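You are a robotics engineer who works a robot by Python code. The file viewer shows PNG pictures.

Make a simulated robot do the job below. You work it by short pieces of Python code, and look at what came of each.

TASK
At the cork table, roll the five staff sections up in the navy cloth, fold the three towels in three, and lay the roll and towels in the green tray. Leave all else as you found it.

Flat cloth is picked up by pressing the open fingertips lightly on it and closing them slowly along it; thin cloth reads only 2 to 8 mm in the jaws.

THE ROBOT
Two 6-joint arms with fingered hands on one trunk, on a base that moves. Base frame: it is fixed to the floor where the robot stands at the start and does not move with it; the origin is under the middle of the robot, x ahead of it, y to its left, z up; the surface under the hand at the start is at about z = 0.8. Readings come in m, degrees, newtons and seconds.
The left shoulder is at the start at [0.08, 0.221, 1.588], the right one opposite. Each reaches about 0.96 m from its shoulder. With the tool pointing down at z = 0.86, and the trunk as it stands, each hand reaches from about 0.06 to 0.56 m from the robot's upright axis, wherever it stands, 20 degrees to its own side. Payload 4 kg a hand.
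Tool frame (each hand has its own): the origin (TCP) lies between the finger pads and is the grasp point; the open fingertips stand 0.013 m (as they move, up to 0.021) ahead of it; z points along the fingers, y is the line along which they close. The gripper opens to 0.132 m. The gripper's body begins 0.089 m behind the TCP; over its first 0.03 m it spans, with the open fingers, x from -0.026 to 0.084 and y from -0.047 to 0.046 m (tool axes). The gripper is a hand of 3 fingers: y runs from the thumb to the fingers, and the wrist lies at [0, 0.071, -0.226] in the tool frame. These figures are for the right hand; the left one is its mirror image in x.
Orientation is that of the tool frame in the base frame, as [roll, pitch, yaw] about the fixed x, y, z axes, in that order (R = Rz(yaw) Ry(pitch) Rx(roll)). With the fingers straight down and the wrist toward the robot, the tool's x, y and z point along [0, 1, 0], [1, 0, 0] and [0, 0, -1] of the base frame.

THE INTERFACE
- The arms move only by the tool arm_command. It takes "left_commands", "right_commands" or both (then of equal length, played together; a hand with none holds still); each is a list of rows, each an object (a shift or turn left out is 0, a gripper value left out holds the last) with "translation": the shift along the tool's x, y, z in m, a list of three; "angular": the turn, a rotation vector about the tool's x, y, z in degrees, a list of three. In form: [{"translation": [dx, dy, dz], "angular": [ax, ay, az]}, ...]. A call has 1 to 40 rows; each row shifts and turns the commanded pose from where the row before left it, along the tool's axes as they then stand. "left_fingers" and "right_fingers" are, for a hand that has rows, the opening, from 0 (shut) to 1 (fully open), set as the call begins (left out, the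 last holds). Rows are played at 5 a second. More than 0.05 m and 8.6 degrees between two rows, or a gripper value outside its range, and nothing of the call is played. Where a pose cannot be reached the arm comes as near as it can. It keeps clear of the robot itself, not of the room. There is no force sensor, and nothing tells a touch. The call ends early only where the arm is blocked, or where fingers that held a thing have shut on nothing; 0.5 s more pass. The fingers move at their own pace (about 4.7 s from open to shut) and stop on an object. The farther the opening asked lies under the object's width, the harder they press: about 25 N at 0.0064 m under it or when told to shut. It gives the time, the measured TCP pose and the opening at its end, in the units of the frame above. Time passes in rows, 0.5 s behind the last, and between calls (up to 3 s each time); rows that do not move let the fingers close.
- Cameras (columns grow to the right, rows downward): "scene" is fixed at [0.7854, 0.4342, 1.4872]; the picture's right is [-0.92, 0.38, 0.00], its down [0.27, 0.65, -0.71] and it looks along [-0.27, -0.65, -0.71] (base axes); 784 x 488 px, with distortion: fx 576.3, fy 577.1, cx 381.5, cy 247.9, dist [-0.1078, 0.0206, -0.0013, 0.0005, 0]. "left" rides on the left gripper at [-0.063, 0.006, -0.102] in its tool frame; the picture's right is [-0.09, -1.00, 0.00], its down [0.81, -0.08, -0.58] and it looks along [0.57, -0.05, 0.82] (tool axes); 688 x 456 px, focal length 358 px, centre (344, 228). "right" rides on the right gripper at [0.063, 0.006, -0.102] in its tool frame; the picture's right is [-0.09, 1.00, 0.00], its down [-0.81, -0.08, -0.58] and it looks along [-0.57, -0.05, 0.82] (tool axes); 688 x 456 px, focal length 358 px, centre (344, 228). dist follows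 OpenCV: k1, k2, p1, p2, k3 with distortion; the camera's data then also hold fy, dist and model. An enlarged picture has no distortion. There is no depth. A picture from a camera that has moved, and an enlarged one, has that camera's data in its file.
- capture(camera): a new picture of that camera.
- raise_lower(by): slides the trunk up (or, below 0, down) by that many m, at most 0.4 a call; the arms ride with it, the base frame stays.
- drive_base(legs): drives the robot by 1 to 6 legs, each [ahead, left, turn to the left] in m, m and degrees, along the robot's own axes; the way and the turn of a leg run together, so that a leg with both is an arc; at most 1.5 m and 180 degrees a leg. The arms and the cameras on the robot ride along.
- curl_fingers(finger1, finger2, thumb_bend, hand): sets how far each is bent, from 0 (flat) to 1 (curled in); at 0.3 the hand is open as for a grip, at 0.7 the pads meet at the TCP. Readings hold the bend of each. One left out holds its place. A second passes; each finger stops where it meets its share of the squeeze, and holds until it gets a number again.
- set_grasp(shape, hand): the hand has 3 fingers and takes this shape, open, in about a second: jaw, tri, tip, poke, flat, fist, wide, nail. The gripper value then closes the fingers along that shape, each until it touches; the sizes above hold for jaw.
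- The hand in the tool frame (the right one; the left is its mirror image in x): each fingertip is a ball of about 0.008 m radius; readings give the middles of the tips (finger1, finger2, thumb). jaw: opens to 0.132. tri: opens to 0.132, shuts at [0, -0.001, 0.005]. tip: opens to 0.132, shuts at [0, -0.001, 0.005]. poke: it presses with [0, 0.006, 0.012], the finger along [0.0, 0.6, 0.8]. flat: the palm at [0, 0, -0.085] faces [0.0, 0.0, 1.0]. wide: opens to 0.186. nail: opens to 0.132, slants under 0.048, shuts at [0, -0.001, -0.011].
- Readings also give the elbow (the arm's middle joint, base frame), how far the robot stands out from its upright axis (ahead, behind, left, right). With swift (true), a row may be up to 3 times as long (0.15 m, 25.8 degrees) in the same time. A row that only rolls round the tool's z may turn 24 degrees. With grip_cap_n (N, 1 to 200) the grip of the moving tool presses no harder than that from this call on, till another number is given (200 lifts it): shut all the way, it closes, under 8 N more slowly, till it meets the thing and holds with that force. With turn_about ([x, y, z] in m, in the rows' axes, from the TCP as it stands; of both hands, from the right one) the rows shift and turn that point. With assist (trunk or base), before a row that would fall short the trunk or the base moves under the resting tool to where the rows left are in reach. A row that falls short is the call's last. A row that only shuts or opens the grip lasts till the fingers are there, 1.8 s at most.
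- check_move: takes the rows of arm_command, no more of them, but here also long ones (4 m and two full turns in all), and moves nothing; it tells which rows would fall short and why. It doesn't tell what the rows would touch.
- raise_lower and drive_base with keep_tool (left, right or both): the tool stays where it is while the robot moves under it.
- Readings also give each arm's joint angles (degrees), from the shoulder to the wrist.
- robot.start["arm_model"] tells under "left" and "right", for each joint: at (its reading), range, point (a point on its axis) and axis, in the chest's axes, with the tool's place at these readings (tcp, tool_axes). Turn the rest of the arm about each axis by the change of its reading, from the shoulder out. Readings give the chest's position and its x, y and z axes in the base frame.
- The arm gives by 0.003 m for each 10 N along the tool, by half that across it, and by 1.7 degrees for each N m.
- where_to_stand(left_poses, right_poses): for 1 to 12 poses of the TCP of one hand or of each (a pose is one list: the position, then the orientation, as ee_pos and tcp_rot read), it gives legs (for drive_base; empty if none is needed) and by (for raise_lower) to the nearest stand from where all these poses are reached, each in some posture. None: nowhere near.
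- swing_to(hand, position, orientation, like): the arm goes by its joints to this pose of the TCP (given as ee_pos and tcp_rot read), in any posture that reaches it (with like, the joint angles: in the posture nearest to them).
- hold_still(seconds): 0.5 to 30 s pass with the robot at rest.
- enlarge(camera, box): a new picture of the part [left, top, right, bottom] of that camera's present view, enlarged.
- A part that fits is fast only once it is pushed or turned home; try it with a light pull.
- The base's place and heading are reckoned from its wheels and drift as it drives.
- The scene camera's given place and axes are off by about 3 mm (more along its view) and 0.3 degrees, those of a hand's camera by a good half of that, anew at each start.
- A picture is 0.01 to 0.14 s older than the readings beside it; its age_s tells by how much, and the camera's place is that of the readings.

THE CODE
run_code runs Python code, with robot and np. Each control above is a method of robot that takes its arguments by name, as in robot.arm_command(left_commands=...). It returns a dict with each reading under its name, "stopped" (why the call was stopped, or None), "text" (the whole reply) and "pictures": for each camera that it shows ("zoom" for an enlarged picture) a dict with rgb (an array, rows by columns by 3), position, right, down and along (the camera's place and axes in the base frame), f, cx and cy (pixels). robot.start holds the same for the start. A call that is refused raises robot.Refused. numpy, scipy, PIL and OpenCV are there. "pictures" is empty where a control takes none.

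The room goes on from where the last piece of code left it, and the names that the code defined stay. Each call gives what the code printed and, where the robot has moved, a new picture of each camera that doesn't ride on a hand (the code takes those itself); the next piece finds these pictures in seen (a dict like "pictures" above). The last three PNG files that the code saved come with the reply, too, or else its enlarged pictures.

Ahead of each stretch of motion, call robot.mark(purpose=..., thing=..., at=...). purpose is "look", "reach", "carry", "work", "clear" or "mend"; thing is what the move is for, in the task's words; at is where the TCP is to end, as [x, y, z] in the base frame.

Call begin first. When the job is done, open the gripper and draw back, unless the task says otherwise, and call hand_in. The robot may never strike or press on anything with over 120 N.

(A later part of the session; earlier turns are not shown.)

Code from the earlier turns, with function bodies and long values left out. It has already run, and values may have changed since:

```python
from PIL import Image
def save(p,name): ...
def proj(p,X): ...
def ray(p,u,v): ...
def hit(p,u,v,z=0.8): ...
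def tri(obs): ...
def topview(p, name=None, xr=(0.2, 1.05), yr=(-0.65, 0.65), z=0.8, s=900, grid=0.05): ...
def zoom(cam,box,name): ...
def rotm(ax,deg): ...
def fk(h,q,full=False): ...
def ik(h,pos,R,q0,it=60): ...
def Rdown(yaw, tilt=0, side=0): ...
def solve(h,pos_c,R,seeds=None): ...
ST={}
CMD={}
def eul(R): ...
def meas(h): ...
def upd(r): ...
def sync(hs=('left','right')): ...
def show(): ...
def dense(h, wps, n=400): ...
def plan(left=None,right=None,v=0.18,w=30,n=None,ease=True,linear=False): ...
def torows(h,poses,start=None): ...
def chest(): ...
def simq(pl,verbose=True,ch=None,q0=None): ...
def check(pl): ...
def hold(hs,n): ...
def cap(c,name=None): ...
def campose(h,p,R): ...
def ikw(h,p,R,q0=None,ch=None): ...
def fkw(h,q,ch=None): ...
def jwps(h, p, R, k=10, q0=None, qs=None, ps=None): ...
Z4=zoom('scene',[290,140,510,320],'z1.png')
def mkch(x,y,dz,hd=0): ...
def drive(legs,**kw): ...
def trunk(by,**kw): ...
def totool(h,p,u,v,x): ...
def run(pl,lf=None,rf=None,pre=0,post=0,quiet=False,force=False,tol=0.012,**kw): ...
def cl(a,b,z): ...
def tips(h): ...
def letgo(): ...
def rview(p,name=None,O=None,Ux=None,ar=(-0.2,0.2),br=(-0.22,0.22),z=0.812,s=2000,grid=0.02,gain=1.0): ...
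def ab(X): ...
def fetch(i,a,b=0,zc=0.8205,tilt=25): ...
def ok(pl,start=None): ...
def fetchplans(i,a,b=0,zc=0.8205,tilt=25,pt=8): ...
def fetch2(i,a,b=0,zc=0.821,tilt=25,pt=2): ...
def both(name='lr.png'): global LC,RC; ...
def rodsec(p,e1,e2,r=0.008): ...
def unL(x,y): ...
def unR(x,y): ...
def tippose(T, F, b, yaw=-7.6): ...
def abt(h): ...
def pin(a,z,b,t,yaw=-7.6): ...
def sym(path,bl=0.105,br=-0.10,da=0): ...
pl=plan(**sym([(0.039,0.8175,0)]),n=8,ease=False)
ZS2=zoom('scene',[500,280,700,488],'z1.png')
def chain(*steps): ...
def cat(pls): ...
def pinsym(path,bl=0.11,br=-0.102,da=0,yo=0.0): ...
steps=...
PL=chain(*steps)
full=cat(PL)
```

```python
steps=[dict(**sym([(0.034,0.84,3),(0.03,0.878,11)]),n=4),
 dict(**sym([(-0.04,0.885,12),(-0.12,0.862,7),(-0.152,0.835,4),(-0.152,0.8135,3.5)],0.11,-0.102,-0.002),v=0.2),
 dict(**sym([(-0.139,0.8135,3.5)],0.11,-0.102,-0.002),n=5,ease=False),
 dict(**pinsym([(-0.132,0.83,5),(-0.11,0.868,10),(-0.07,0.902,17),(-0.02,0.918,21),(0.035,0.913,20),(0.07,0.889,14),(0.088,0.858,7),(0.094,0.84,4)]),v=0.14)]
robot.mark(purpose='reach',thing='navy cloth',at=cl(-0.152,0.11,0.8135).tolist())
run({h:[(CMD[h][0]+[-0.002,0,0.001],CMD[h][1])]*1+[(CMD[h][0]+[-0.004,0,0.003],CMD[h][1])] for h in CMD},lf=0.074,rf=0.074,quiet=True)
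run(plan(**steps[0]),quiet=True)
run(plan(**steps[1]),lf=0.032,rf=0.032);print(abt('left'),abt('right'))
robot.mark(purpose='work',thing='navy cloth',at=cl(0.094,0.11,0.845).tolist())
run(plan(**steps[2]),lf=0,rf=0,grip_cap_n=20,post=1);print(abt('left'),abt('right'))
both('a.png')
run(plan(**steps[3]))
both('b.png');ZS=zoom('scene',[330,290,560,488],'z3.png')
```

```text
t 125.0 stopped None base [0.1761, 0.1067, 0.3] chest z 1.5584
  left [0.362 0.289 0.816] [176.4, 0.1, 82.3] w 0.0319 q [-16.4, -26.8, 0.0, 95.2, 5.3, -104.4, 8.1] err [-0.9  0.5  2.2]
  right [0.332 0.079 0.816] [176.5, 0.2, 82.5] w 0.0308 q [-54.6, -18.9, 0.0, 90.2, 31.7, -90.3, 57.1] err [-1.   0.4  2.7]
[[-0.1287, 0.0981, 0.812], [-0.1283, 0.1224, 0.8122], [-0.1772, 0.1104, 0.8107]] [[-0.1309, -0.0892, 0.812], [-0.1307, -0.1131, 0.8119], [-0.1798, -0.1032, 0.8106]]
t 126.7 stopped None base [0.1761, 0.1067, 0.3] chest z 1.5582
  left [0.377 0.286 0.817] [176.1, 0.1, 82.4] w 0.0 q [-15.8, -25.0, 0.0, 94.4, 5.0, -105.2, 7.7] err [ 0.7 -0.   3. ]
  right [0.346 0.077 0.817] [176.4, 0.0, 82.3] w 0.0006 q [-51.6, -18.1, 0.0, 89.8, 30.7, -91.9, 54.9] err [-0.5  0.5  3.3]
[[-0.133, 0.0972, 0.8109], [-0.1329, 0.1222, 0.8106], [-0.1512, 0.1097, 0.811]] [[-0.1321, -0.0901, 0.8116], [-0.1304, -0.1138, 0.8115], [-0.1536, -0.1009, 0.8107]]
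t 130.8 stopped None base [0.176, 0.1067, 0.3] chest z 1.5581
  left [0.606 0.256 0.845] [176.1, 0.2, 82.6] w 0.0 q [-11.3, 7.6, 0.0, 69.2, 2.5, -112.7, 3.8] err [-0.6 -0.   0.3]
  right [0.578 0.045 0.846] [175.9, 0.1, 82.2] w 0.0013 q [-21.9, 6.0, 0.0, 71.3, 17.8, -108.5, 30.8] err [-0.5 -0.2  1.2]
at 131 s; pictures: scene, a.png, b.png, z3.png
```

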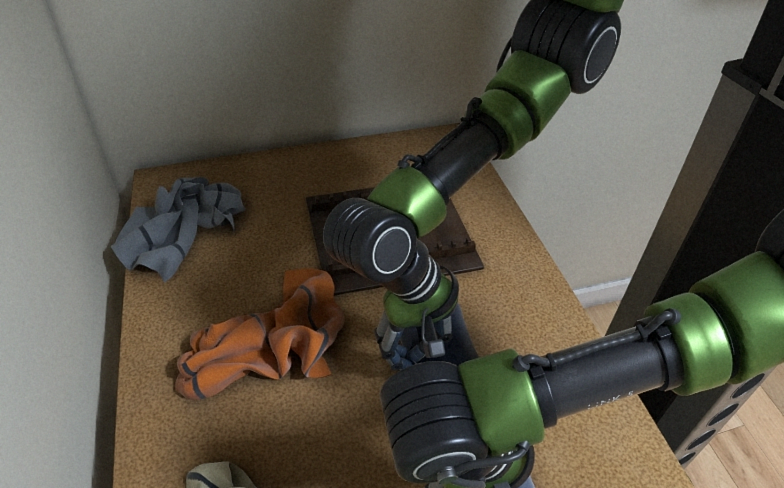

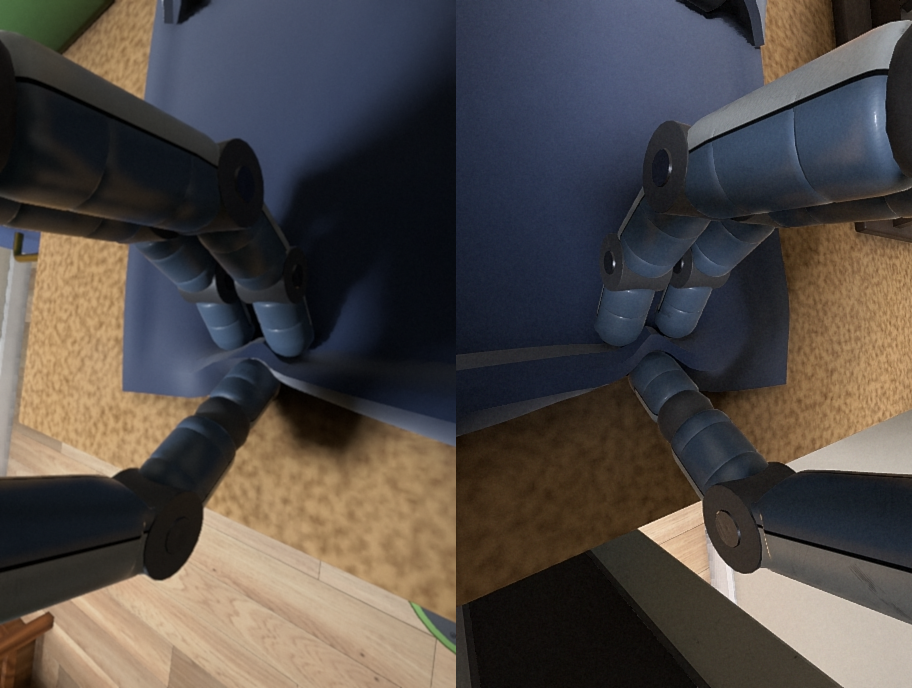

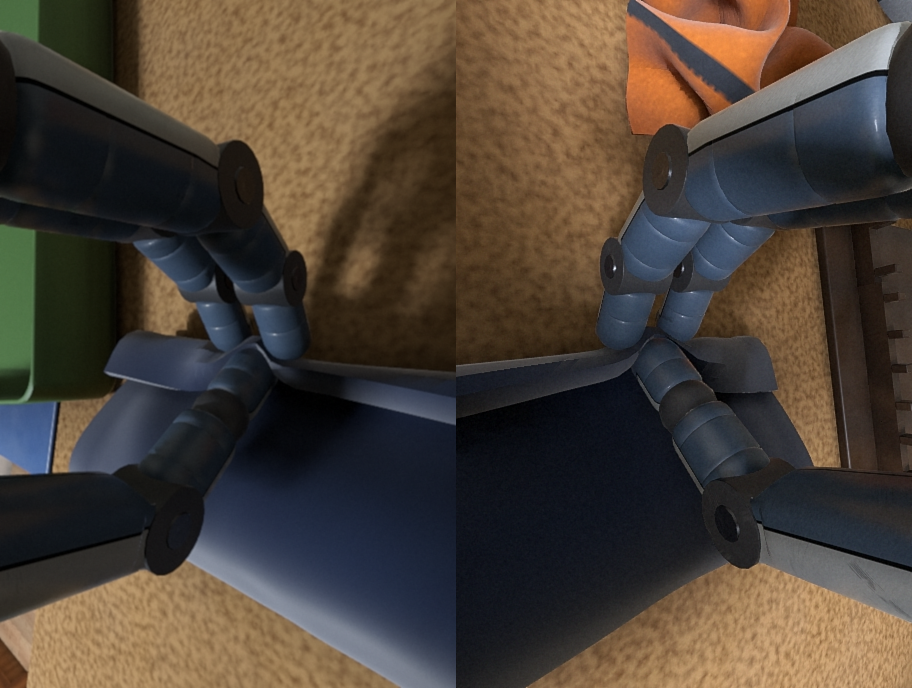

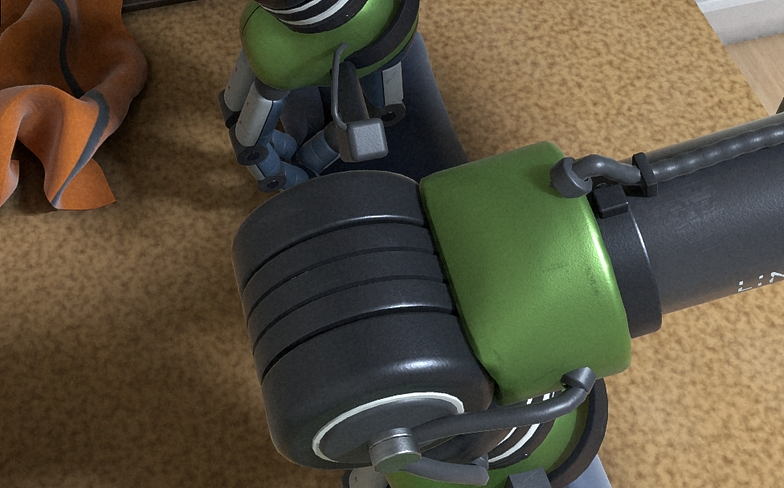

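```python
for z in(0.82,0.835,0.845):
    print(z,ab(hit(LC,*unL(300,608),z)),ab(hit(LC,*unL(440,680),z)),ab(hit(RC,*unR(600,632),z)),ab(hit(ZS,445,110,z)),ab(hit(ZS,606,480,z)))
print(ab(LC['position']),ab(RC['position']))
```

```text
0.82 [0.    0.091 0.82 ] [0.001 0.047 0.82 ] [-0.006 -0.078  0.82 ] [-0.    -0.131  0.82 ] [0.004 0.095 0.82 ]
0.835 [0.011 0.086 0.835] [0.012 0.047 0.835] [ 0.006 -0.074  0.835] [ 0.005 -0.121  0.835] [0.01  0.1   0.835]
0.845 [0.018 0.082 0.845] [0.019 0.047 0.845] [ 0.013 -0.071  0.845] [ 0.009 -0.114  0.845] [0.013 0.103 0.845]
[0.092 0.048 0.948] [ 0.092 -0.039  0.948]
at 131 s; pictures: none, as the robot has not moved
```

```python
run(plan(**pinsym([(0.108,0.829,2)]),n=3),quiet=True)
robot.mark(purpose='clear',thing='navy cloth',at=cl(0.135,0.11,0.87).tolist())
pl=plan(**sym([(0.118,0.834,2),(0.136,0.836,2),(0.14,0.858,5)],0.11,-0.102),n=6)
run(pl,lf=0.035,rf=0.035,quiet=True)
robot.mark(purpose='reach',thing='roll',at=cl(0.035,0.0,0.83).tolist())
pl=plan(left=[(cl(0.12,0.16,0.90),Rdown(-7.6,18)),(cl(0.08,0.26,0.97),Rdown(-15,33))],right=[(cl(0.12,-0.08,0.89),Rdown(-7.6,14)),(cl(0.06,-0.01,0.915),Rdown(-7.6,22))],v=0.15)
simq(pl);print(ok(pl))
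run(pl,rf=0.10)
both('b.png');ZS=zoom('scene',[330,290,560,488],'z3.png')
```

```text
left n 9 maxerr 0.0002@8 qmin [ -11.  -11.    0.   65.   -4. -112.  -33.] qmax [  17.   13.    0.  110.    2. -105.    3.] maxstep 10.0 end elbow/wrist [[0.22, 0.32, 1.18], [0.55, 0.42, 1.2]]
right n 9 maxerr 0.0001@8 qmin [ -42.   -0.    0.   67.   14. -109.   28.] qmax [ -19.   11.    0.   91.   16. -102.   51.] maxstep 6.0 end elbow/wrist [[0.28, -0.09, 1.18], [0.54, 0.14, 1.15]]
OK
t 135.9 stopped None base [0.176, 0.1067, 0.3] chest z 1.5581
  left [0.614 0.407 0.969] [147.2, 0.2, 74.9] w 0.0367 q [17.6, -10.8, 0.0, 109.7, -3.9, -104.9, -33.8] err [ 0.3  0.8 -0.8]
  right [0.558 0.141 0.916] [158.0, 0.0, 82.5] w 0.0999 q [-42.3, -0.2, 0.0, 91.3, 14.0, -102.5, 51.6] err [0.2 0.2 0.9]
at 136 s; pictures: scene, b.png, z3.png
```

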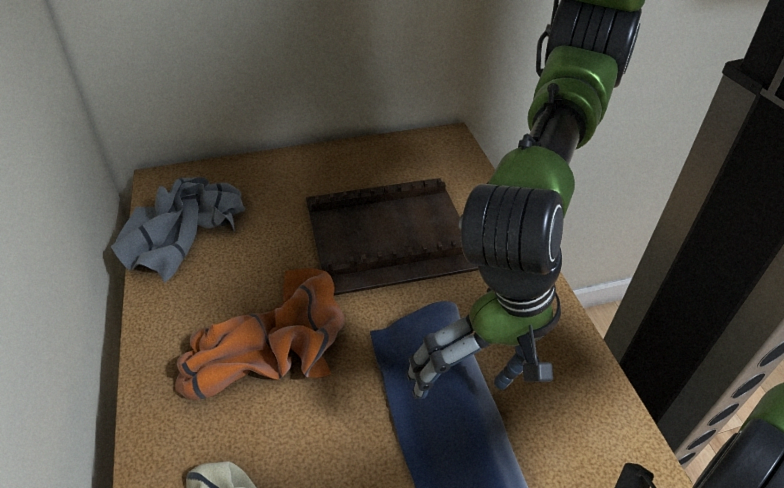

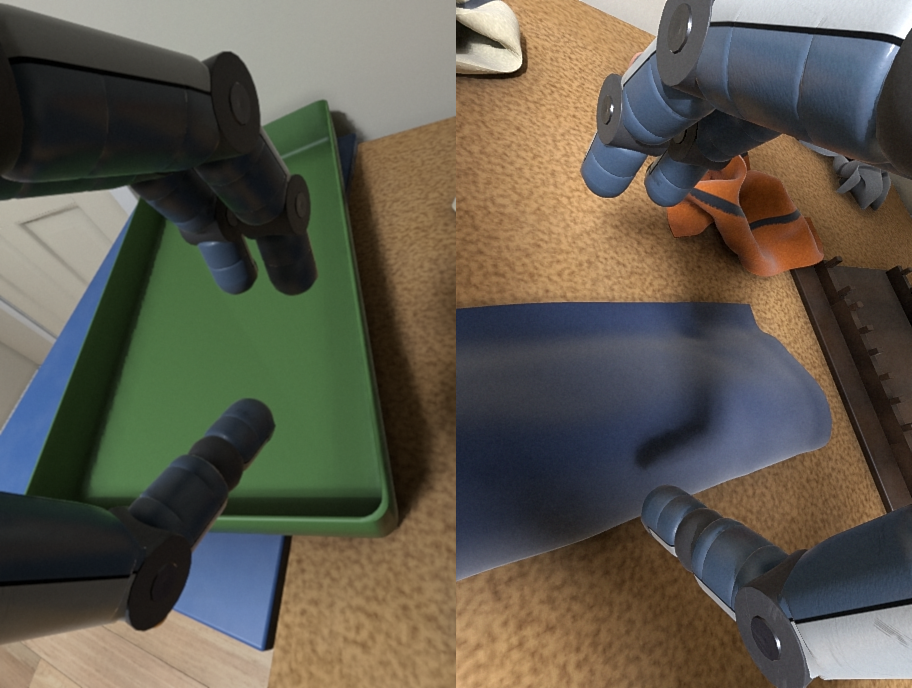

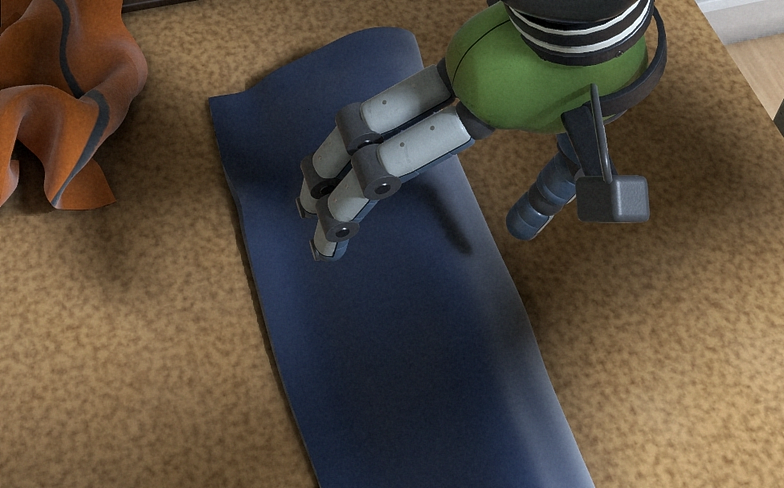

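```python
print(ab(RC['position']))
for z in(0.815,0.825,0.835): print(z,'near',ab(hit(RC,*unR(460,578),z)),ab(hit(RC,*unR(600,530),z)),ab(hit(RC,*unR(820,450),z)),'scene',ab(hit(ZS,520,300,z)),ab(hit(ZS,590,470,z)))
print('edge',ab(hit(RC,*unR(460,308),0.803)),ab(hit(RC,*unR(600,303),0.803)),tri([(RC,*unR(751,304)),(ZS,209,97)]),ab(hit(ZS,209,97,0.803)),ab(hit(ZS,275,360,0.803)),ab(hit(ZS,320,485,0.803)))
# plan: grip, lift, carry to the free strip right of the rack, turn the end under
def rp(a,b,z,yaw,t): return (cl(a,b,z),Rdown(yaw,t))
st=[dict(right=[rp(0.036,0.003,0.87,-7.6,10),rp(0.033,0.003,0.84,-7.6,5),rp(0.033,0.003,0.8155,-7.6,2)],v=0.12),
    dict(right=[rp(0.033,0.003,0.86,-7.6,8),rp(0.04,-0.08,0.895,5,14),rp(0.05,-0.25,0.905,40,16),rp(0.04,-0.45,0.89,76,14),rp(0.03,-0.57,0.865,82.4,10),rp(0.03,-0.60,0.845,82.4,4)],v=0.2),
    dict(right=[rp(0.03,-0.585,0.832,82.4,-8),rp(0.03,-0.555,0.828,82.4,-20),rp(0.03,-0.53,0.824,82.4,-25)],v=0.1)]
PL=chain(*st);full=cat(PL);o=simq(full);print(ok(full));print(o['right'][0][::3].round(),o['right'][2][::3].reshape(-1,6).round(2))
```

```text
[0.027 0.053 1.013]
0.815 near [0.002 0.052 0.815] [-0.001 -0.008  0.815] [-0.009 -0.19   0.815] scene [ 0.004 -0.007  0.815] [0.008 0.087 0.815]
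0.825 near [0.004 0.052 0.825] [ 0.    -0.005  0.825] [-0.007 -0.177  0.825] scene [ 0.008 -0.002  0.825] [0.011 0.09  0.825]
0.835 near [0.005 0.052 0.835] [ 0.002 -0.002  0.835] [-0.005 -0.165  0.835] scene [0.012 0.003 0.835] [0.015 0.094 0.835]
edge [0.132 0.038 0.803] [ 0.132 -0.044  0.803] (array([ 0.602, -0.05 ,  0.797]), [0.00037013097885212195, 0.0003701309788521694]) [ 0.131 -0.189  0.803] [ 0.139 -0.013  0.803] [0.136 0.055 0.803]
right n 39 maxerr 0.0002@6 qmin [ -42.  -18.    0.   56.  -73. -114. -128.] qmax [ 54.  13.   0. 106.  26. -51.  51.] maxstep 11.0 end elbow/wrist [[0.22, -0.09, 1.18], [0.48, -0.21, 1.0]]
OK
[[ -42.    1.    0.   90.   15. -102.   51.]
 [ -40.    7.    0.   73.   24. -102.   48.]
 [ -37.   13.    0.   56.   26.  -97.   42.]
 [ -39.    4.    0.   79.   21. -105.   45.]
 [ -29.   -8.    0.   96.    9. -113.   20.]
 [ -17.  -14.    0.  103.   -4. -113.  -11.]
 [  -1.  -18.    0.  106.  -16. -106.  -43.]
 [  16.  -18.    0.  105.  -24.  -94.  -75.]
 [  34.  -15.    0.  101.  -25.  -79. -105.]
 [  50.   -8.    0.   92.  -24.  -66. -124.]
 [  54.   -4.    0.   82.  -30.  -55. -124.]
 [  47.   -8.    0.   81.  -47.  -51. -106.]
 [  31.  -12.    0.   78.  -70.  -60.  -78.]] [[ 0.29 -0.08  1.18  0.54  0.15  1.15]
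 [ 0.32 -0.06  1.19  0.57  0.15  1.09]
 [ 0.35 -0.04  1.2   0.59  0.15  1.04]
 [ 0.31 -0.07  1.19  0.56  0.14  1.11]
 [ 0.24 -0.12  1.18  0.54  0.05  1.13]
 [ 0.2  -0.13  1.19  0.53 -0.03  1.14]
 [ 0.18 -0.11  1.19  0.52 -0.1   1.14]
 [ 0.18 -0.09  1.19  0.51 -0.18  1.14]
 [ 0.21 -0.08  1.19  0.49 -0.27  1.13]
 [ 0.25 -0.1   1.18  0.46 -0.36  1.11]
 [ 0.26 -0.12  1.18  0.46 -0.39  1.07]
 [ 0.25 -0.1   1.18  0.46 -0.33  1.05]
 [ 0.22 -0.09  1.18  0.48 -0.24  1.01]]
at 136 s; pictures: scene
```

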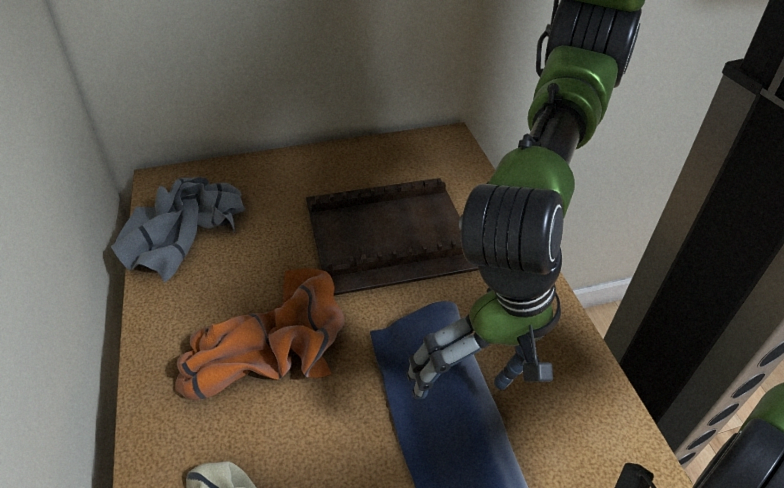

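```python
pl=plan(right=[rp(0.038,0.003,0.875,-10,11),rp(0.035,0.003,0.842,-10,5),rp(0.035,0.003,0.8165,-10,2)],v=0.1)
run(pl,rf=0.09);print(abt('right'))
run(hold(['right'],1),rf=0.04,grip_cap_n=16);print(abt('right'))
RC=cap('right','r1.png');ZS=zoom('scene',[330,290,560,488],'z3.png')
```

```text
t 138.0 stopped None base [0.176, 0.1067, 0.3] chest z 1.5582
  left [0.613 0.407 0.97 ] [147.2, 0.1, 74.9] w 0.0367 q [17.6, -10.9, 0.0, 109.8, -4.0, -104.9, -33.7] err [-0.3  1.1 -0.4]
  right [0.535 0.158 0.818] [177.6, -0.1, 80.0] w 0.091 q [-37.4, 12.3, 0.0, 57.7, 27.0, -96.5, 44.2] err [0.9 0.8 1.6]
[[0.0889, 0.0136, 0.8149], [0.0884, -0.0102, 0.8153], [-0.0174, 0.0062, 0.8122]]
t 139.4 stopped None base [0.1761, 0.1067, 0.3] chest z 1.5581
  left [0.613 0.407 0.969] [147.2, 0.2, 74.9] w 0.0367 q [17.6, -10.9, 0.0, 109.9, -4.0, -104.9, -33.7] err [ 0.2  1.1 -0.6]
  right [0.536 0.158 0.818] [177.8, 0.2, 80.0] w 0.0559 q [-37.4, 12.6, 0.0, 57.3, 26.9, -96.7, 44.4] err [1.8 0.7 1.7]
[[0.0754, 0.0143, 0.8147], [0.0749, -0.0101, 0.8145], [0.0033, 0.0059, 0.8142]]
at 140 s; pictures: scene, r1.png, z3.png
```

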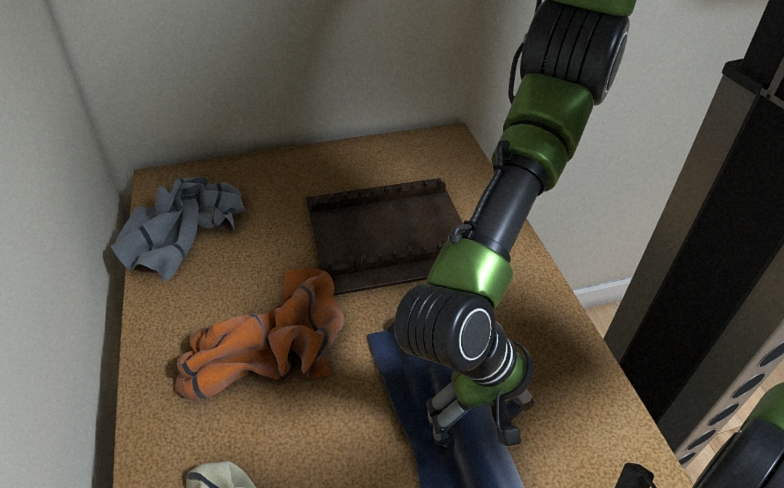

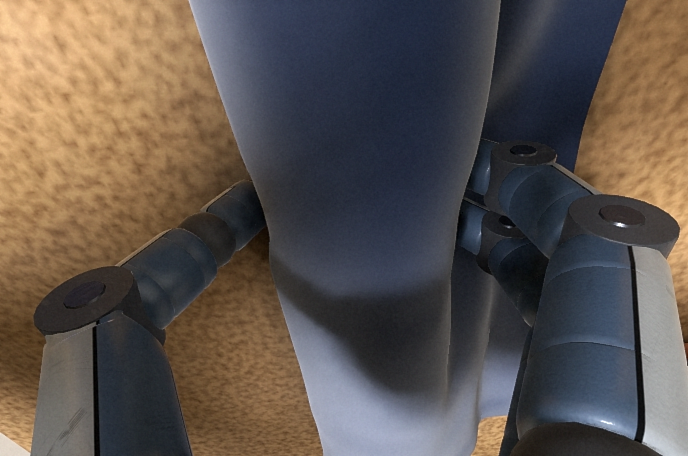

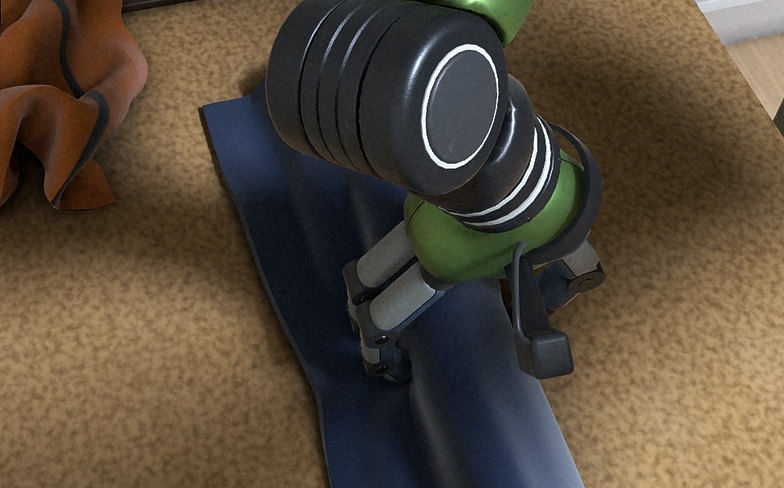

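```python
robot.mark(purpose='carry',thing='roll',at=cl(0.03,-0.565,0.82).tolist())
pl=plan(right=[rp(0.036,0.003,0.826,-10,3),rp(0.036,0.003,0.845,-10,6)],n=6)
run(pl,rf=0.034,grip_cap_n=22);print(abt('right'))
RC=cap('right','r1.png');ZS=zoom('scene',[330,290,560,488],'z3.png');LC=cap('left','l1.png')
```

```text
t 141.4 stopped None base [0.176, 0.1067, 0.3] chest z 1.5581
  left [0.613 0.407 0.969] [147.2, 0.2, 74.9] w 0.0367 q [17.6, -10.9, 0.0, 109.9, -3.9, -104.9, -33.7] err [ 0.1  1.1 -0.6]
  right [0.536 0.157 0.846] [174.3, 0.1, 80.1] w 0.0547 q [-38.7, 8.3, 0.0, 68.6, 25.4, -100.0, 48.2] err [ 0.4 -0.   0.9]
[[0.0753, 0.0135, 0.8448], [0.0741, -0.01, 0.8447], [0.0033, 0.005, 0.8399]]
at 142 s; pictures: scene, r1.png, z3.png, l1.png
```

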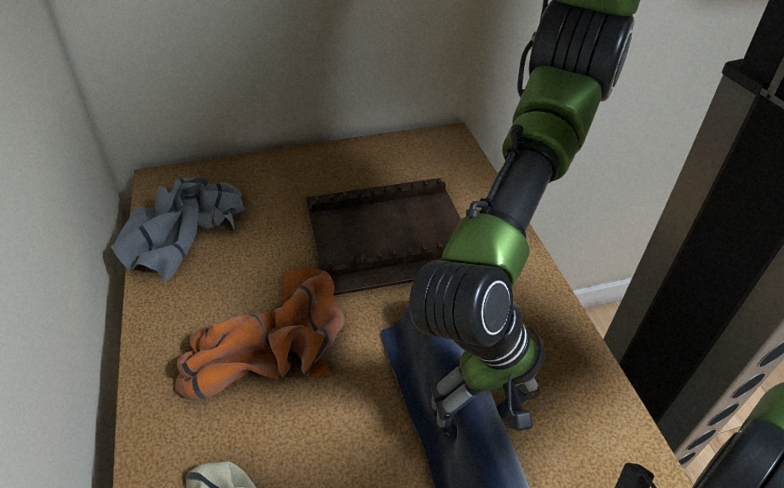

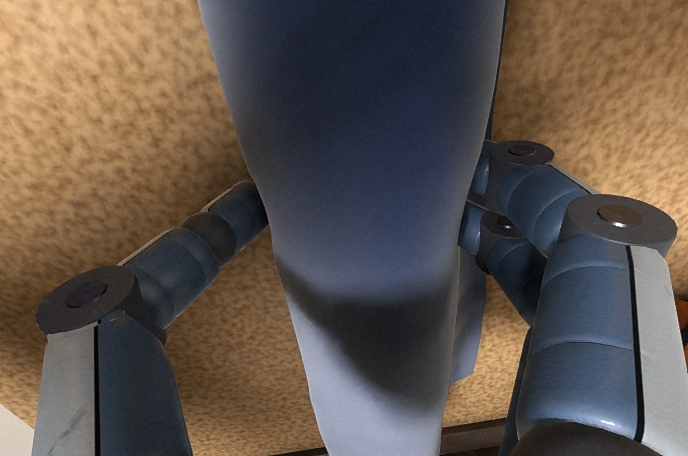

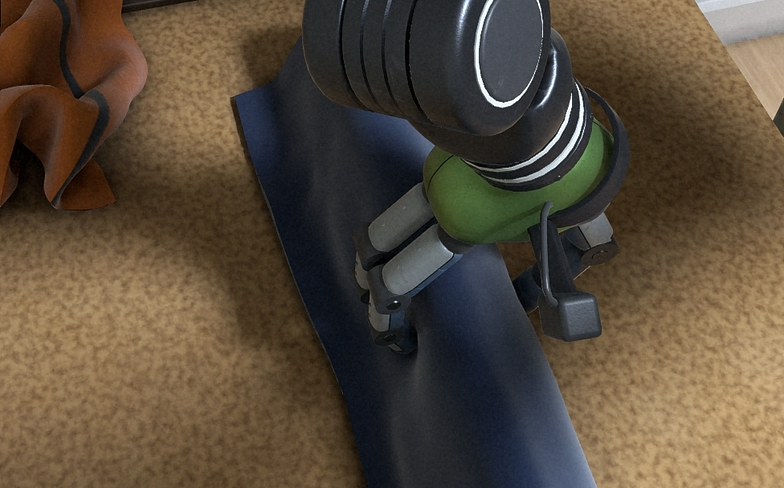

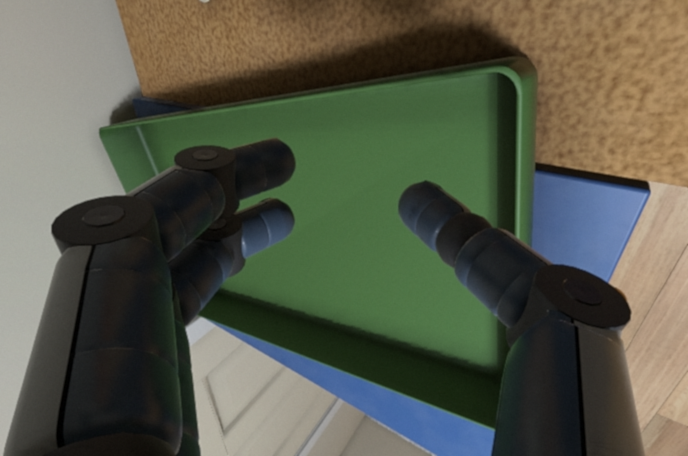

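```python
pl=plan(right=[rp(0.036,-0.005,0.875,-9,11),rp(0.04,-0.08,0.905,5,17),rp(0.05,-0.25,0.912,42,17),rp(0.04,-0.44,0.905,76,14),rp(0.03,-0.56,0.89,82,10),rp(0.03,-0.605,0.87,82,5)],v=0.2,w=32)
simq(pl);print(ok(pl))
run(pl);print(abt('right'))
RC=cap('right','r1.png');ZS=zoom('scene',[330,90,560,260],'z3.png')
```

```text
right n 23 maxerr 0.0001@22 qmin [ -40.  -19.    0.   72.  -27. -113. -128.] qmax [ 55.   7.   0. 108.  25. -59.  50.] maxstep 12.0 end elbow/wrist [[0.26, -0.12, 1.18], [0.46, -0.39, 1.1]]
OK
STOPPED stopped in row 20 (right hand): the held thing left the tool; the commanded pose is now the measured one
time_s: 146.3
left_ee_pos: [0.6132, 0.4064, 0.9696]
left_tcp_rot: [147.2, 0.1, 74.9]
left_width: 0.0367
left_shape: jaw
left_bend: [0.59, 0.59, 0.59]
left_fingertips: [[-0.0124, 0.0257, 0.0049], [0.0118, 0.0258, 0.0048], [0.0001, -0.0265, 0.0041]]
left_joint angles: [17.5, -10.8, 0.0, 109.7, -4.0, -104.9, -33.6]
left_elbow: [0.224, 0.318, 1.183]
right_ee_pos: [0.4599, -0.3725, 0.8971]
right_tcp_rot: [169.0, -0.1, 170.3]
right_width: 0.0344
right_shape: jaw
right_bend: [0.6, 0.6, 0.6]
right_fingertips: [[0.0122, 0.0246, 0.0052], [-0.012, 0.0249, 0.005], [0.0002, -0.0261, 0.0042]]
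right_joint an
t 146.3 stopped stopped in row 20 (right hand): the held thing left the tool; the commanded pose is now the measured one base [0.176, 0.1067, 0.3] chest z 1.5581
  left [0.613 0.406 0.97 ] [147.2, 0.1, 74.9] w 0.0367 q [17.5, -10.8, 0.0, 109.7, -4.0, -104.9, -33.6] err [ 0.   0.3 -0.4]
  right [ 0.46  -0.372  0.897] [169.0, -0.1, 170.3] w 0.0344 q [48.8, -10.2, 0.0, 98.2, -23.6, -70.5, -124.4] err [0. 0. 0.]
[[0.0198, -0.5065, 0.8967], [0.044, -0.5071, 0.8969], [0.0299, -0.5569, 0.888]]
at 146 s; pictures: scene, r1.png, z3.png
```

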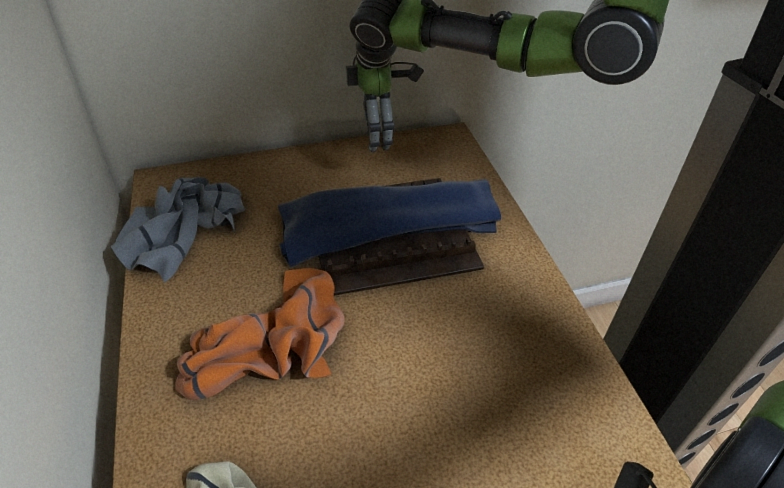

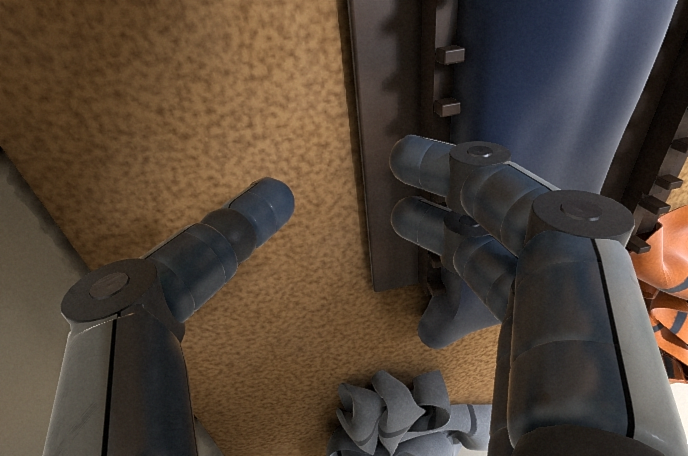

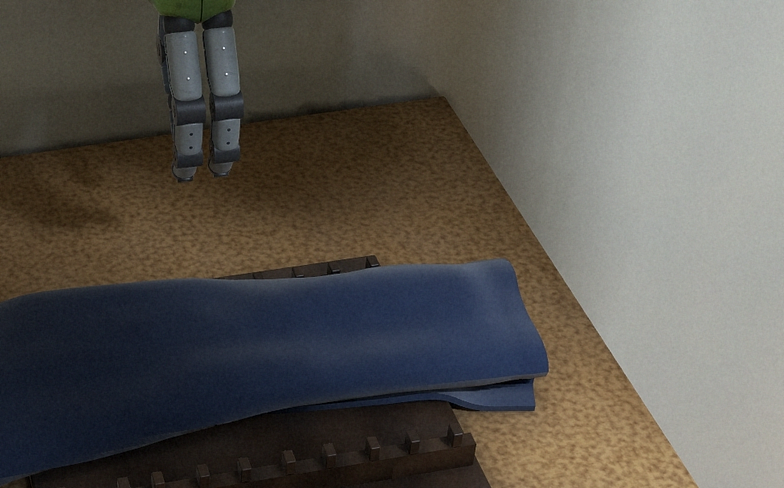

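```python
sync()
ZS=zoom('scene',[265,150,515,305],'z1.png');ZSa=zoom('scene',[420,165,520,245],'z2.png');ZSb=zoom('scene',[265,185,385,275],'z3.png')
```

```text
at 146 s; pictures: z1.png, z2.png, z3.png
```

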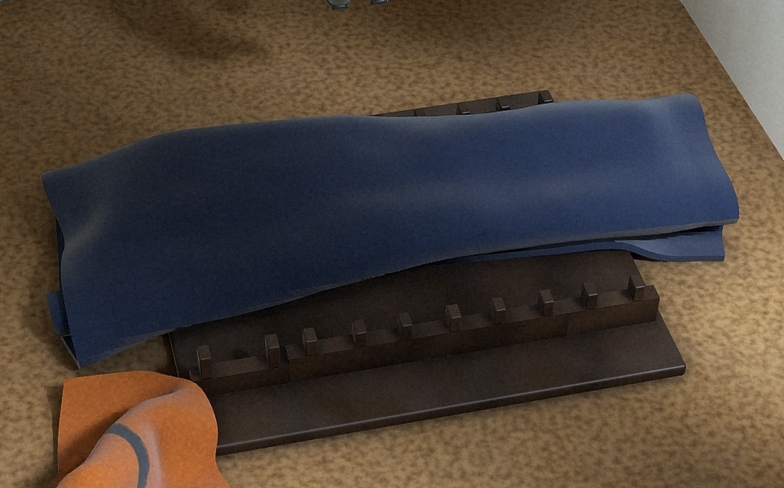

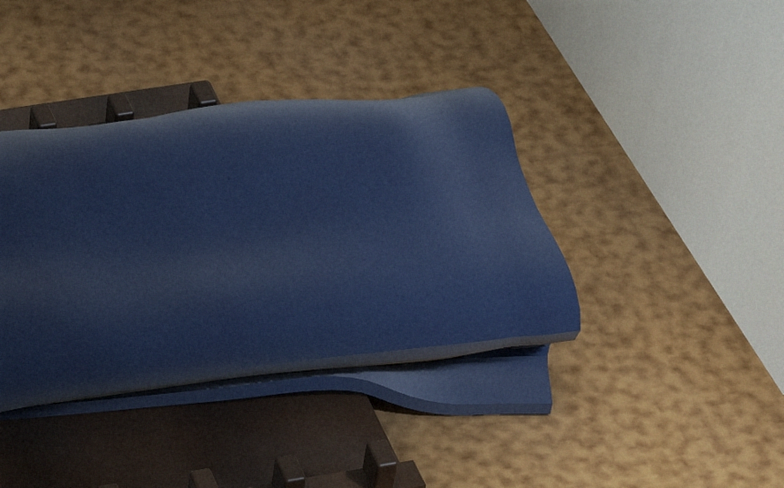

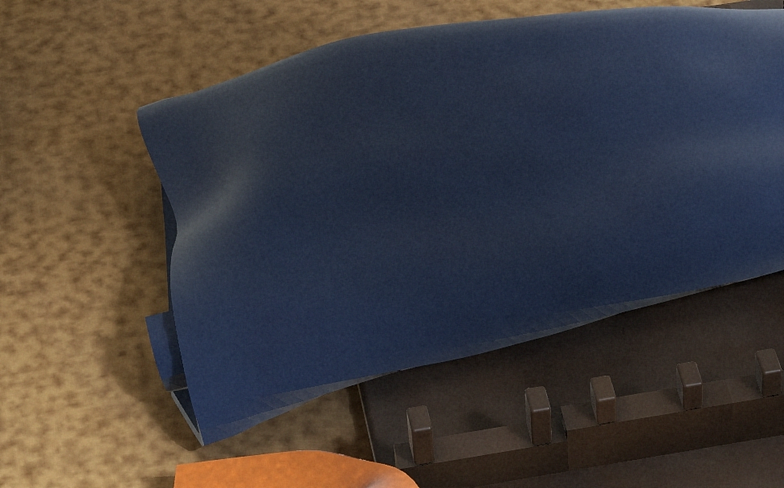

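```python
rview(ZS,'t1.png',ar=(-0.2,0.28),br=(-0.56,-0.2),z=0.803,s=1600,gain=1.3)
RC=cap('right');rview(RC,'t2.png',ar=(-0.2,0.28),br=(-0.56,-0.2),z=0.83,s=1600,gain=1.3)
Image.fromarray(np.hstack([np.array(Image.open('t1.png')),np.array(Image.open('t2.png'))])).save('tl.png')
zoom('right',[400,220,640,380],'z1.png');zoom('right',[420,0,688,220],'z2.png')
Image.open('tl.png').save('tl2.png')
print('low corner near',ab(hit(ZSa,550,408,0.802)),'top corner near',[ab(hit(ZSa,579,335,z)) for z in(0.81,0.82,0.83)])
print('far corner',ab(hit(ZSb,203,443,0.802)),ab(hit(ZSb,147,318,0.802)))
print('rack',ab(hit(ZS,686,368,0.808)),ab(hit(Z4,619,343,0.808)))
```

```text
low corner near [-0.132 -0.339  0.802] top corner near [array([-0.148, -0.358,  0.81 ]), array([-0.142, -0.348,  0.82 ]), array([-0.136, -0.338,  0.83 ])]
far corner [ 0.226 -0.349  0.802] [ 0.235 -0.407  0.802]
rack [-0.078 -0.261  0.808] [-0.078 -0.262  0.808]
at 146 s; pictures: z1.png, z2.png, tl2.png
```

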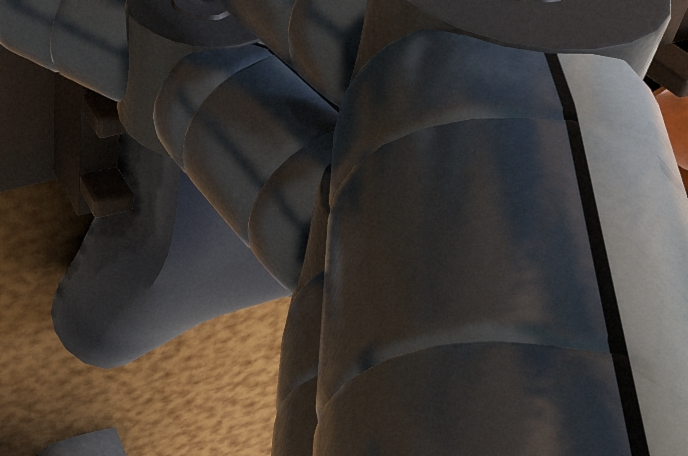

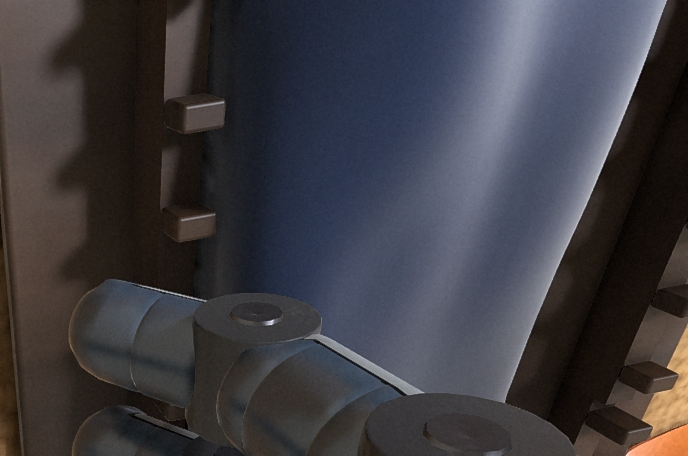

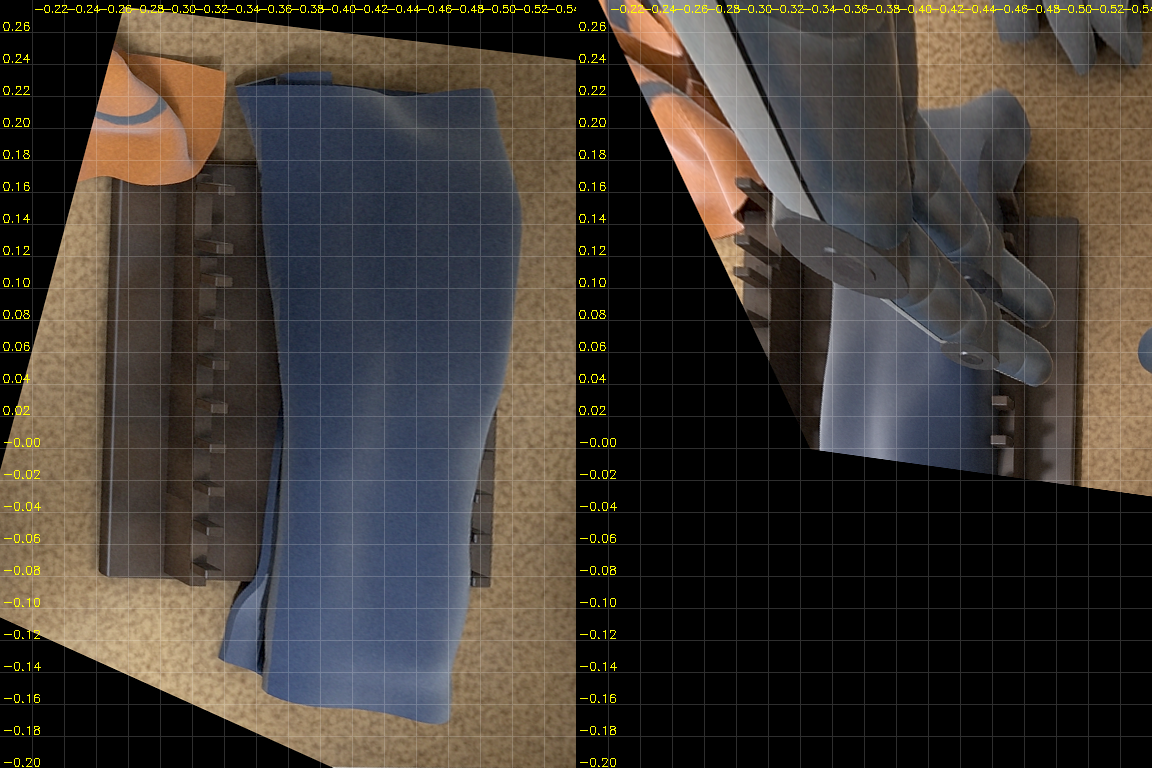

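```python
robot.mark(purpose='mend',thing='navy cloth',at=cl(0.04,-0.36,0.825).tolist())
pl=plan(right=[rp(0.035,-0.44,0.90,40,13),rp(0.04,-0.35,0.885,-7.6,12)],v=0.15,w=35)
simq(pl);print(ok(pl))
run(pl,rf=0.05)
RC=cap('right','r1.png');ZS=zoom('scene',[265,150,515,305],'z1.png')
```

```text
right n 16 maxerr 0.0002@0 qmin [  18.  -16.    0.   98.  -28. -113. -122.] qmax [ 48. -10.   0. 103.  -5. -71. -11.] maxstep 9.0 end elbow/wrist [[0.19, -0.09, 1.19], [0.51, -0.2, 1.12]]
OK
t 149.9 stopped None base [0.176, 0.1067, 0.3] chest z 1.5581
  left [0.613 0.406 0.97 ] [147.2, 0.1, 74.9] w 0.0367 q [17.5, -10.8, 0.0, 109.7, -4.0, -104.9, -33.6] err [0.1 0.1 0. ]
  right [ 0.493 -0.193  0.885] [167.9, 0.3, 82.2] w 0.0503 q [17.9, -16.3, 0.0, 101.5, -5.3, -112.5, -10.8] err [-0.1  0.2  0.1]
at 150 s; pictures: scene, r1.png, z1.png
```

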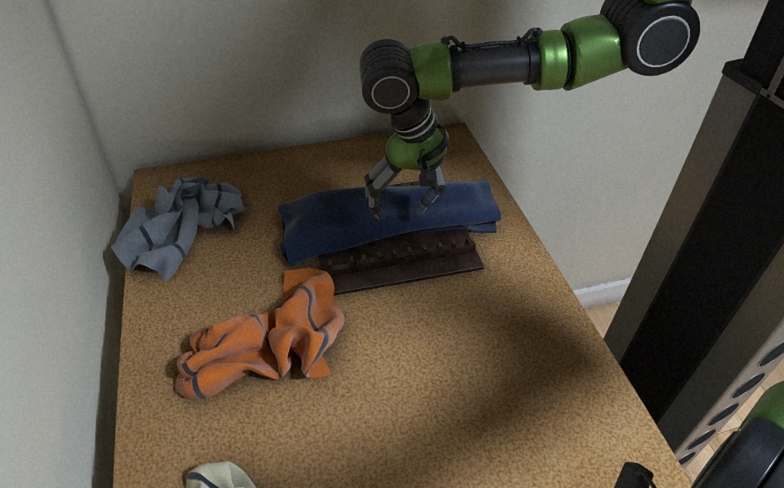

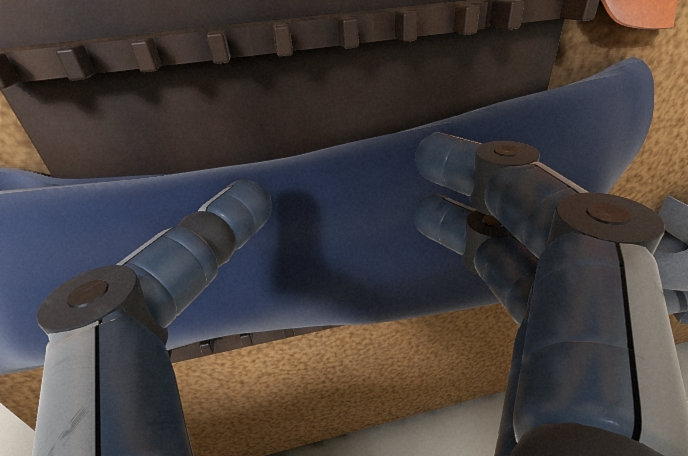

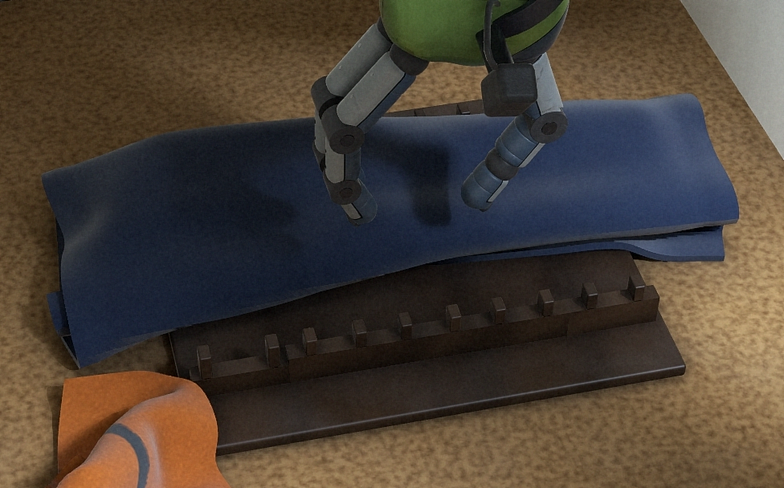

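```python
def tab(obs):
    X,e=tri(obs);return ab(X).round(4),np.round(max(e),4)
print('shadow tip',tab([(RC,297,192),(ZS,432,227)]),tab([(RC,276,205),(ZS,449,218)]),tab([(RC,319,205),(ZS,415,221)]),'bend',tab([(RC,272,292),(ZS,448,168)]))
print('far corner',tab([(RC,641,58),(ZS,80,367)]))
def curve_match(pA,ptsA,pB,ptsB):
    ptsB=np.array(ptsB,float);t=np.linspace(0,len(ptsB)-1,600);B=np.stack([np.interp(t,np.arange(len(ptsB)),ptsB[:,i]) for i in(0,1)],1)
    out=[]
    for u,v in ptsA:
        best=min((tri([(pA,u,v),(pB,*b)]) for b in B[::2]),key=lambda r:r[1][0]);out.append(ab(best[0]).round(4))
    return np.array(out)
print(curve_match(RC,[(60,181),(150,176),(260,161),(340,145),(420,126),(545,91)],ZS,[(738,222),(600,237),(500,252),(430,264),(330,290),(250,311),(170,330),(80,367)]))
print('tabs',tab([(RC,216,37),(ZS,498,301)]),tab([(RC,282,28),(ZS,452,308)]),'plate corner',tab([(RC,547,88),(ZS,171,333)]))
```

```text
shadow tip (array([ 0.027, -0.37 ,  0.835]), np.float64(0.0014)) (array([ 0.016, -0.374,  0.835]), np.float64(0.0014)) (array([ 0.035, -0.378,  0.834]), np.float64(0.0001)) bend (array([-0.004, -0.452,  0.805]), np.float64(0.0031))
far corner (array([ 0.226, -0.341,  0.809]), np.float64(0.0006))
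[[-0.071 -0.346  0.827]
 [-0.038 -0.353  0.823]
 [ 0.012 -0.355  0.823]
 [ 0.051 -0.355  0.821]
 [ 0.093 -0.353  0.819]
 [ 0.16  -0.345  0.821]]
tabs (array([ 0.011, -0.301,  0.842]), np.float64(0.0024)) (array([ 0.035, -0.302,  0.841]), np.float64(0.0032)) plate corner (array([ 0.174, -0.351,  0.807]), np.float64(0.0032))
at 150 s; pictures: none, as the robot has not moved
```

```python
def err(h): return meas(h)[0]-CMD[h][0]
def feel(hs,step=0.003,maxd=0.02,thr=0.0014,base=None):
    base=base or {h:err(h)[2] for h in hs};d=0;act=list(hs)
    while act and d<maxd:
        pl={h:[(CMD[h][0]-np.array([0,0,step if h in act else 0]),CMD[h][1])] for h in hs}
        run(pl,quiet=True,force=True);d+=step
        print({h:(round(CMD[h][0][2],4),round((err(h)[2]-base[h])*1000,1)) for h in hs})
        act=[h for h in act if err(h)[2]-base[h]<thr]
pl=plan(right=[rp(0.055,-0.375,0.862,-7.6,5),rp(0.06,-0.381,0.8445,-7.6,1)],n=5);print(ok(pl))
run(pl);print(abt('right'))
RC=cap('right','r1.png');ZS=zoom('scene',[265,150,515,305],'z1.png')
```

```text
OK
t 151.2 stopped None base [0.176, 0.1067, 0.3] chest z 1.5582
  left [0.613 0.407 0.97 ] [147.2, 0.1, 74.9] w 0.0367 q [17.5, -10.9, 0.0, 109.8, -4.0, -104.9, -33.7] err [-0.2  0.4  0. ]
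  right [ 0.509 -0.226  0.844] [178.7, -0.1, 82.3] w 0.0505 q [21.5, -4.0, 0.0, 81.8, -9.2, -115.4, -14.8] err [ 0.1  0.6 -0.1]
[[0.0932, -0.3684, 0.8403], [0.093, -0.3929, 0.8409], [0.0258, -0.3797, 0.8399]]
at 151 s; pictures: scene, r1.png, z1.png
```

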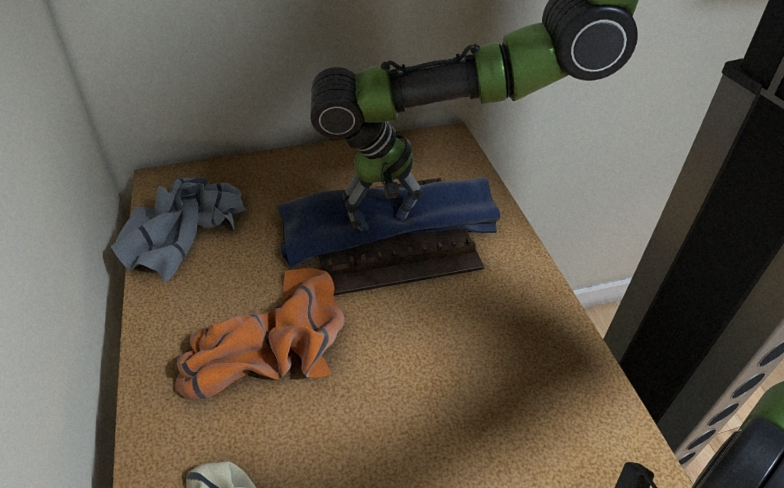

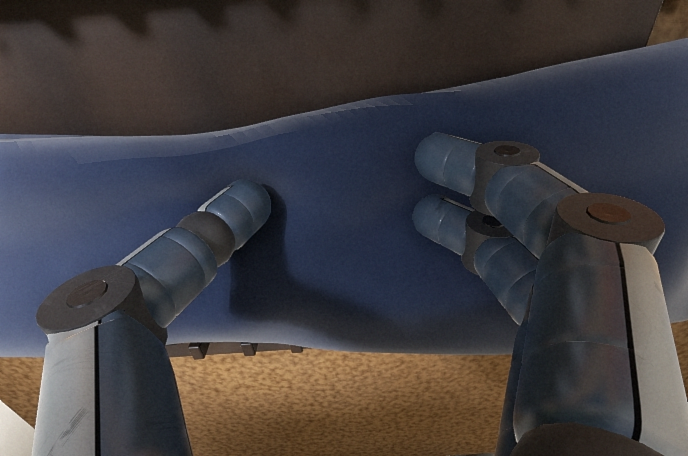

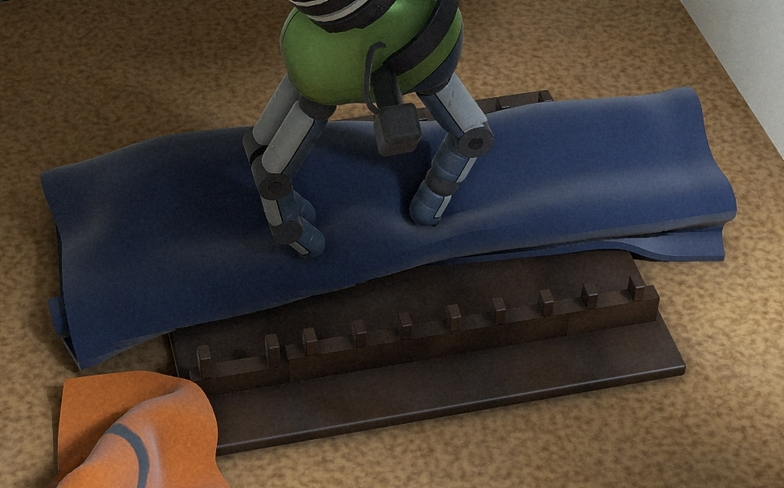

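```python
feel(['right'],step=0.004,maxd=0.017);print(abt('right'))
RC=cap('right','r1.png');ZS=zoom('scene',[265,150,515,305],'z1.png')
```

```text
{'right': (np.float64(0.8405), np.float64(1.1))}
{'right': (np.float64(0.8365), np.float64(2.4))}
[[0.0935, -0.3683, 0.8346], [0.0934, -0.3928, 0.8353], [0.0269, -0.381, 0.8332]]
at 153 s; pictures: scene, r1.png, z1.png
```

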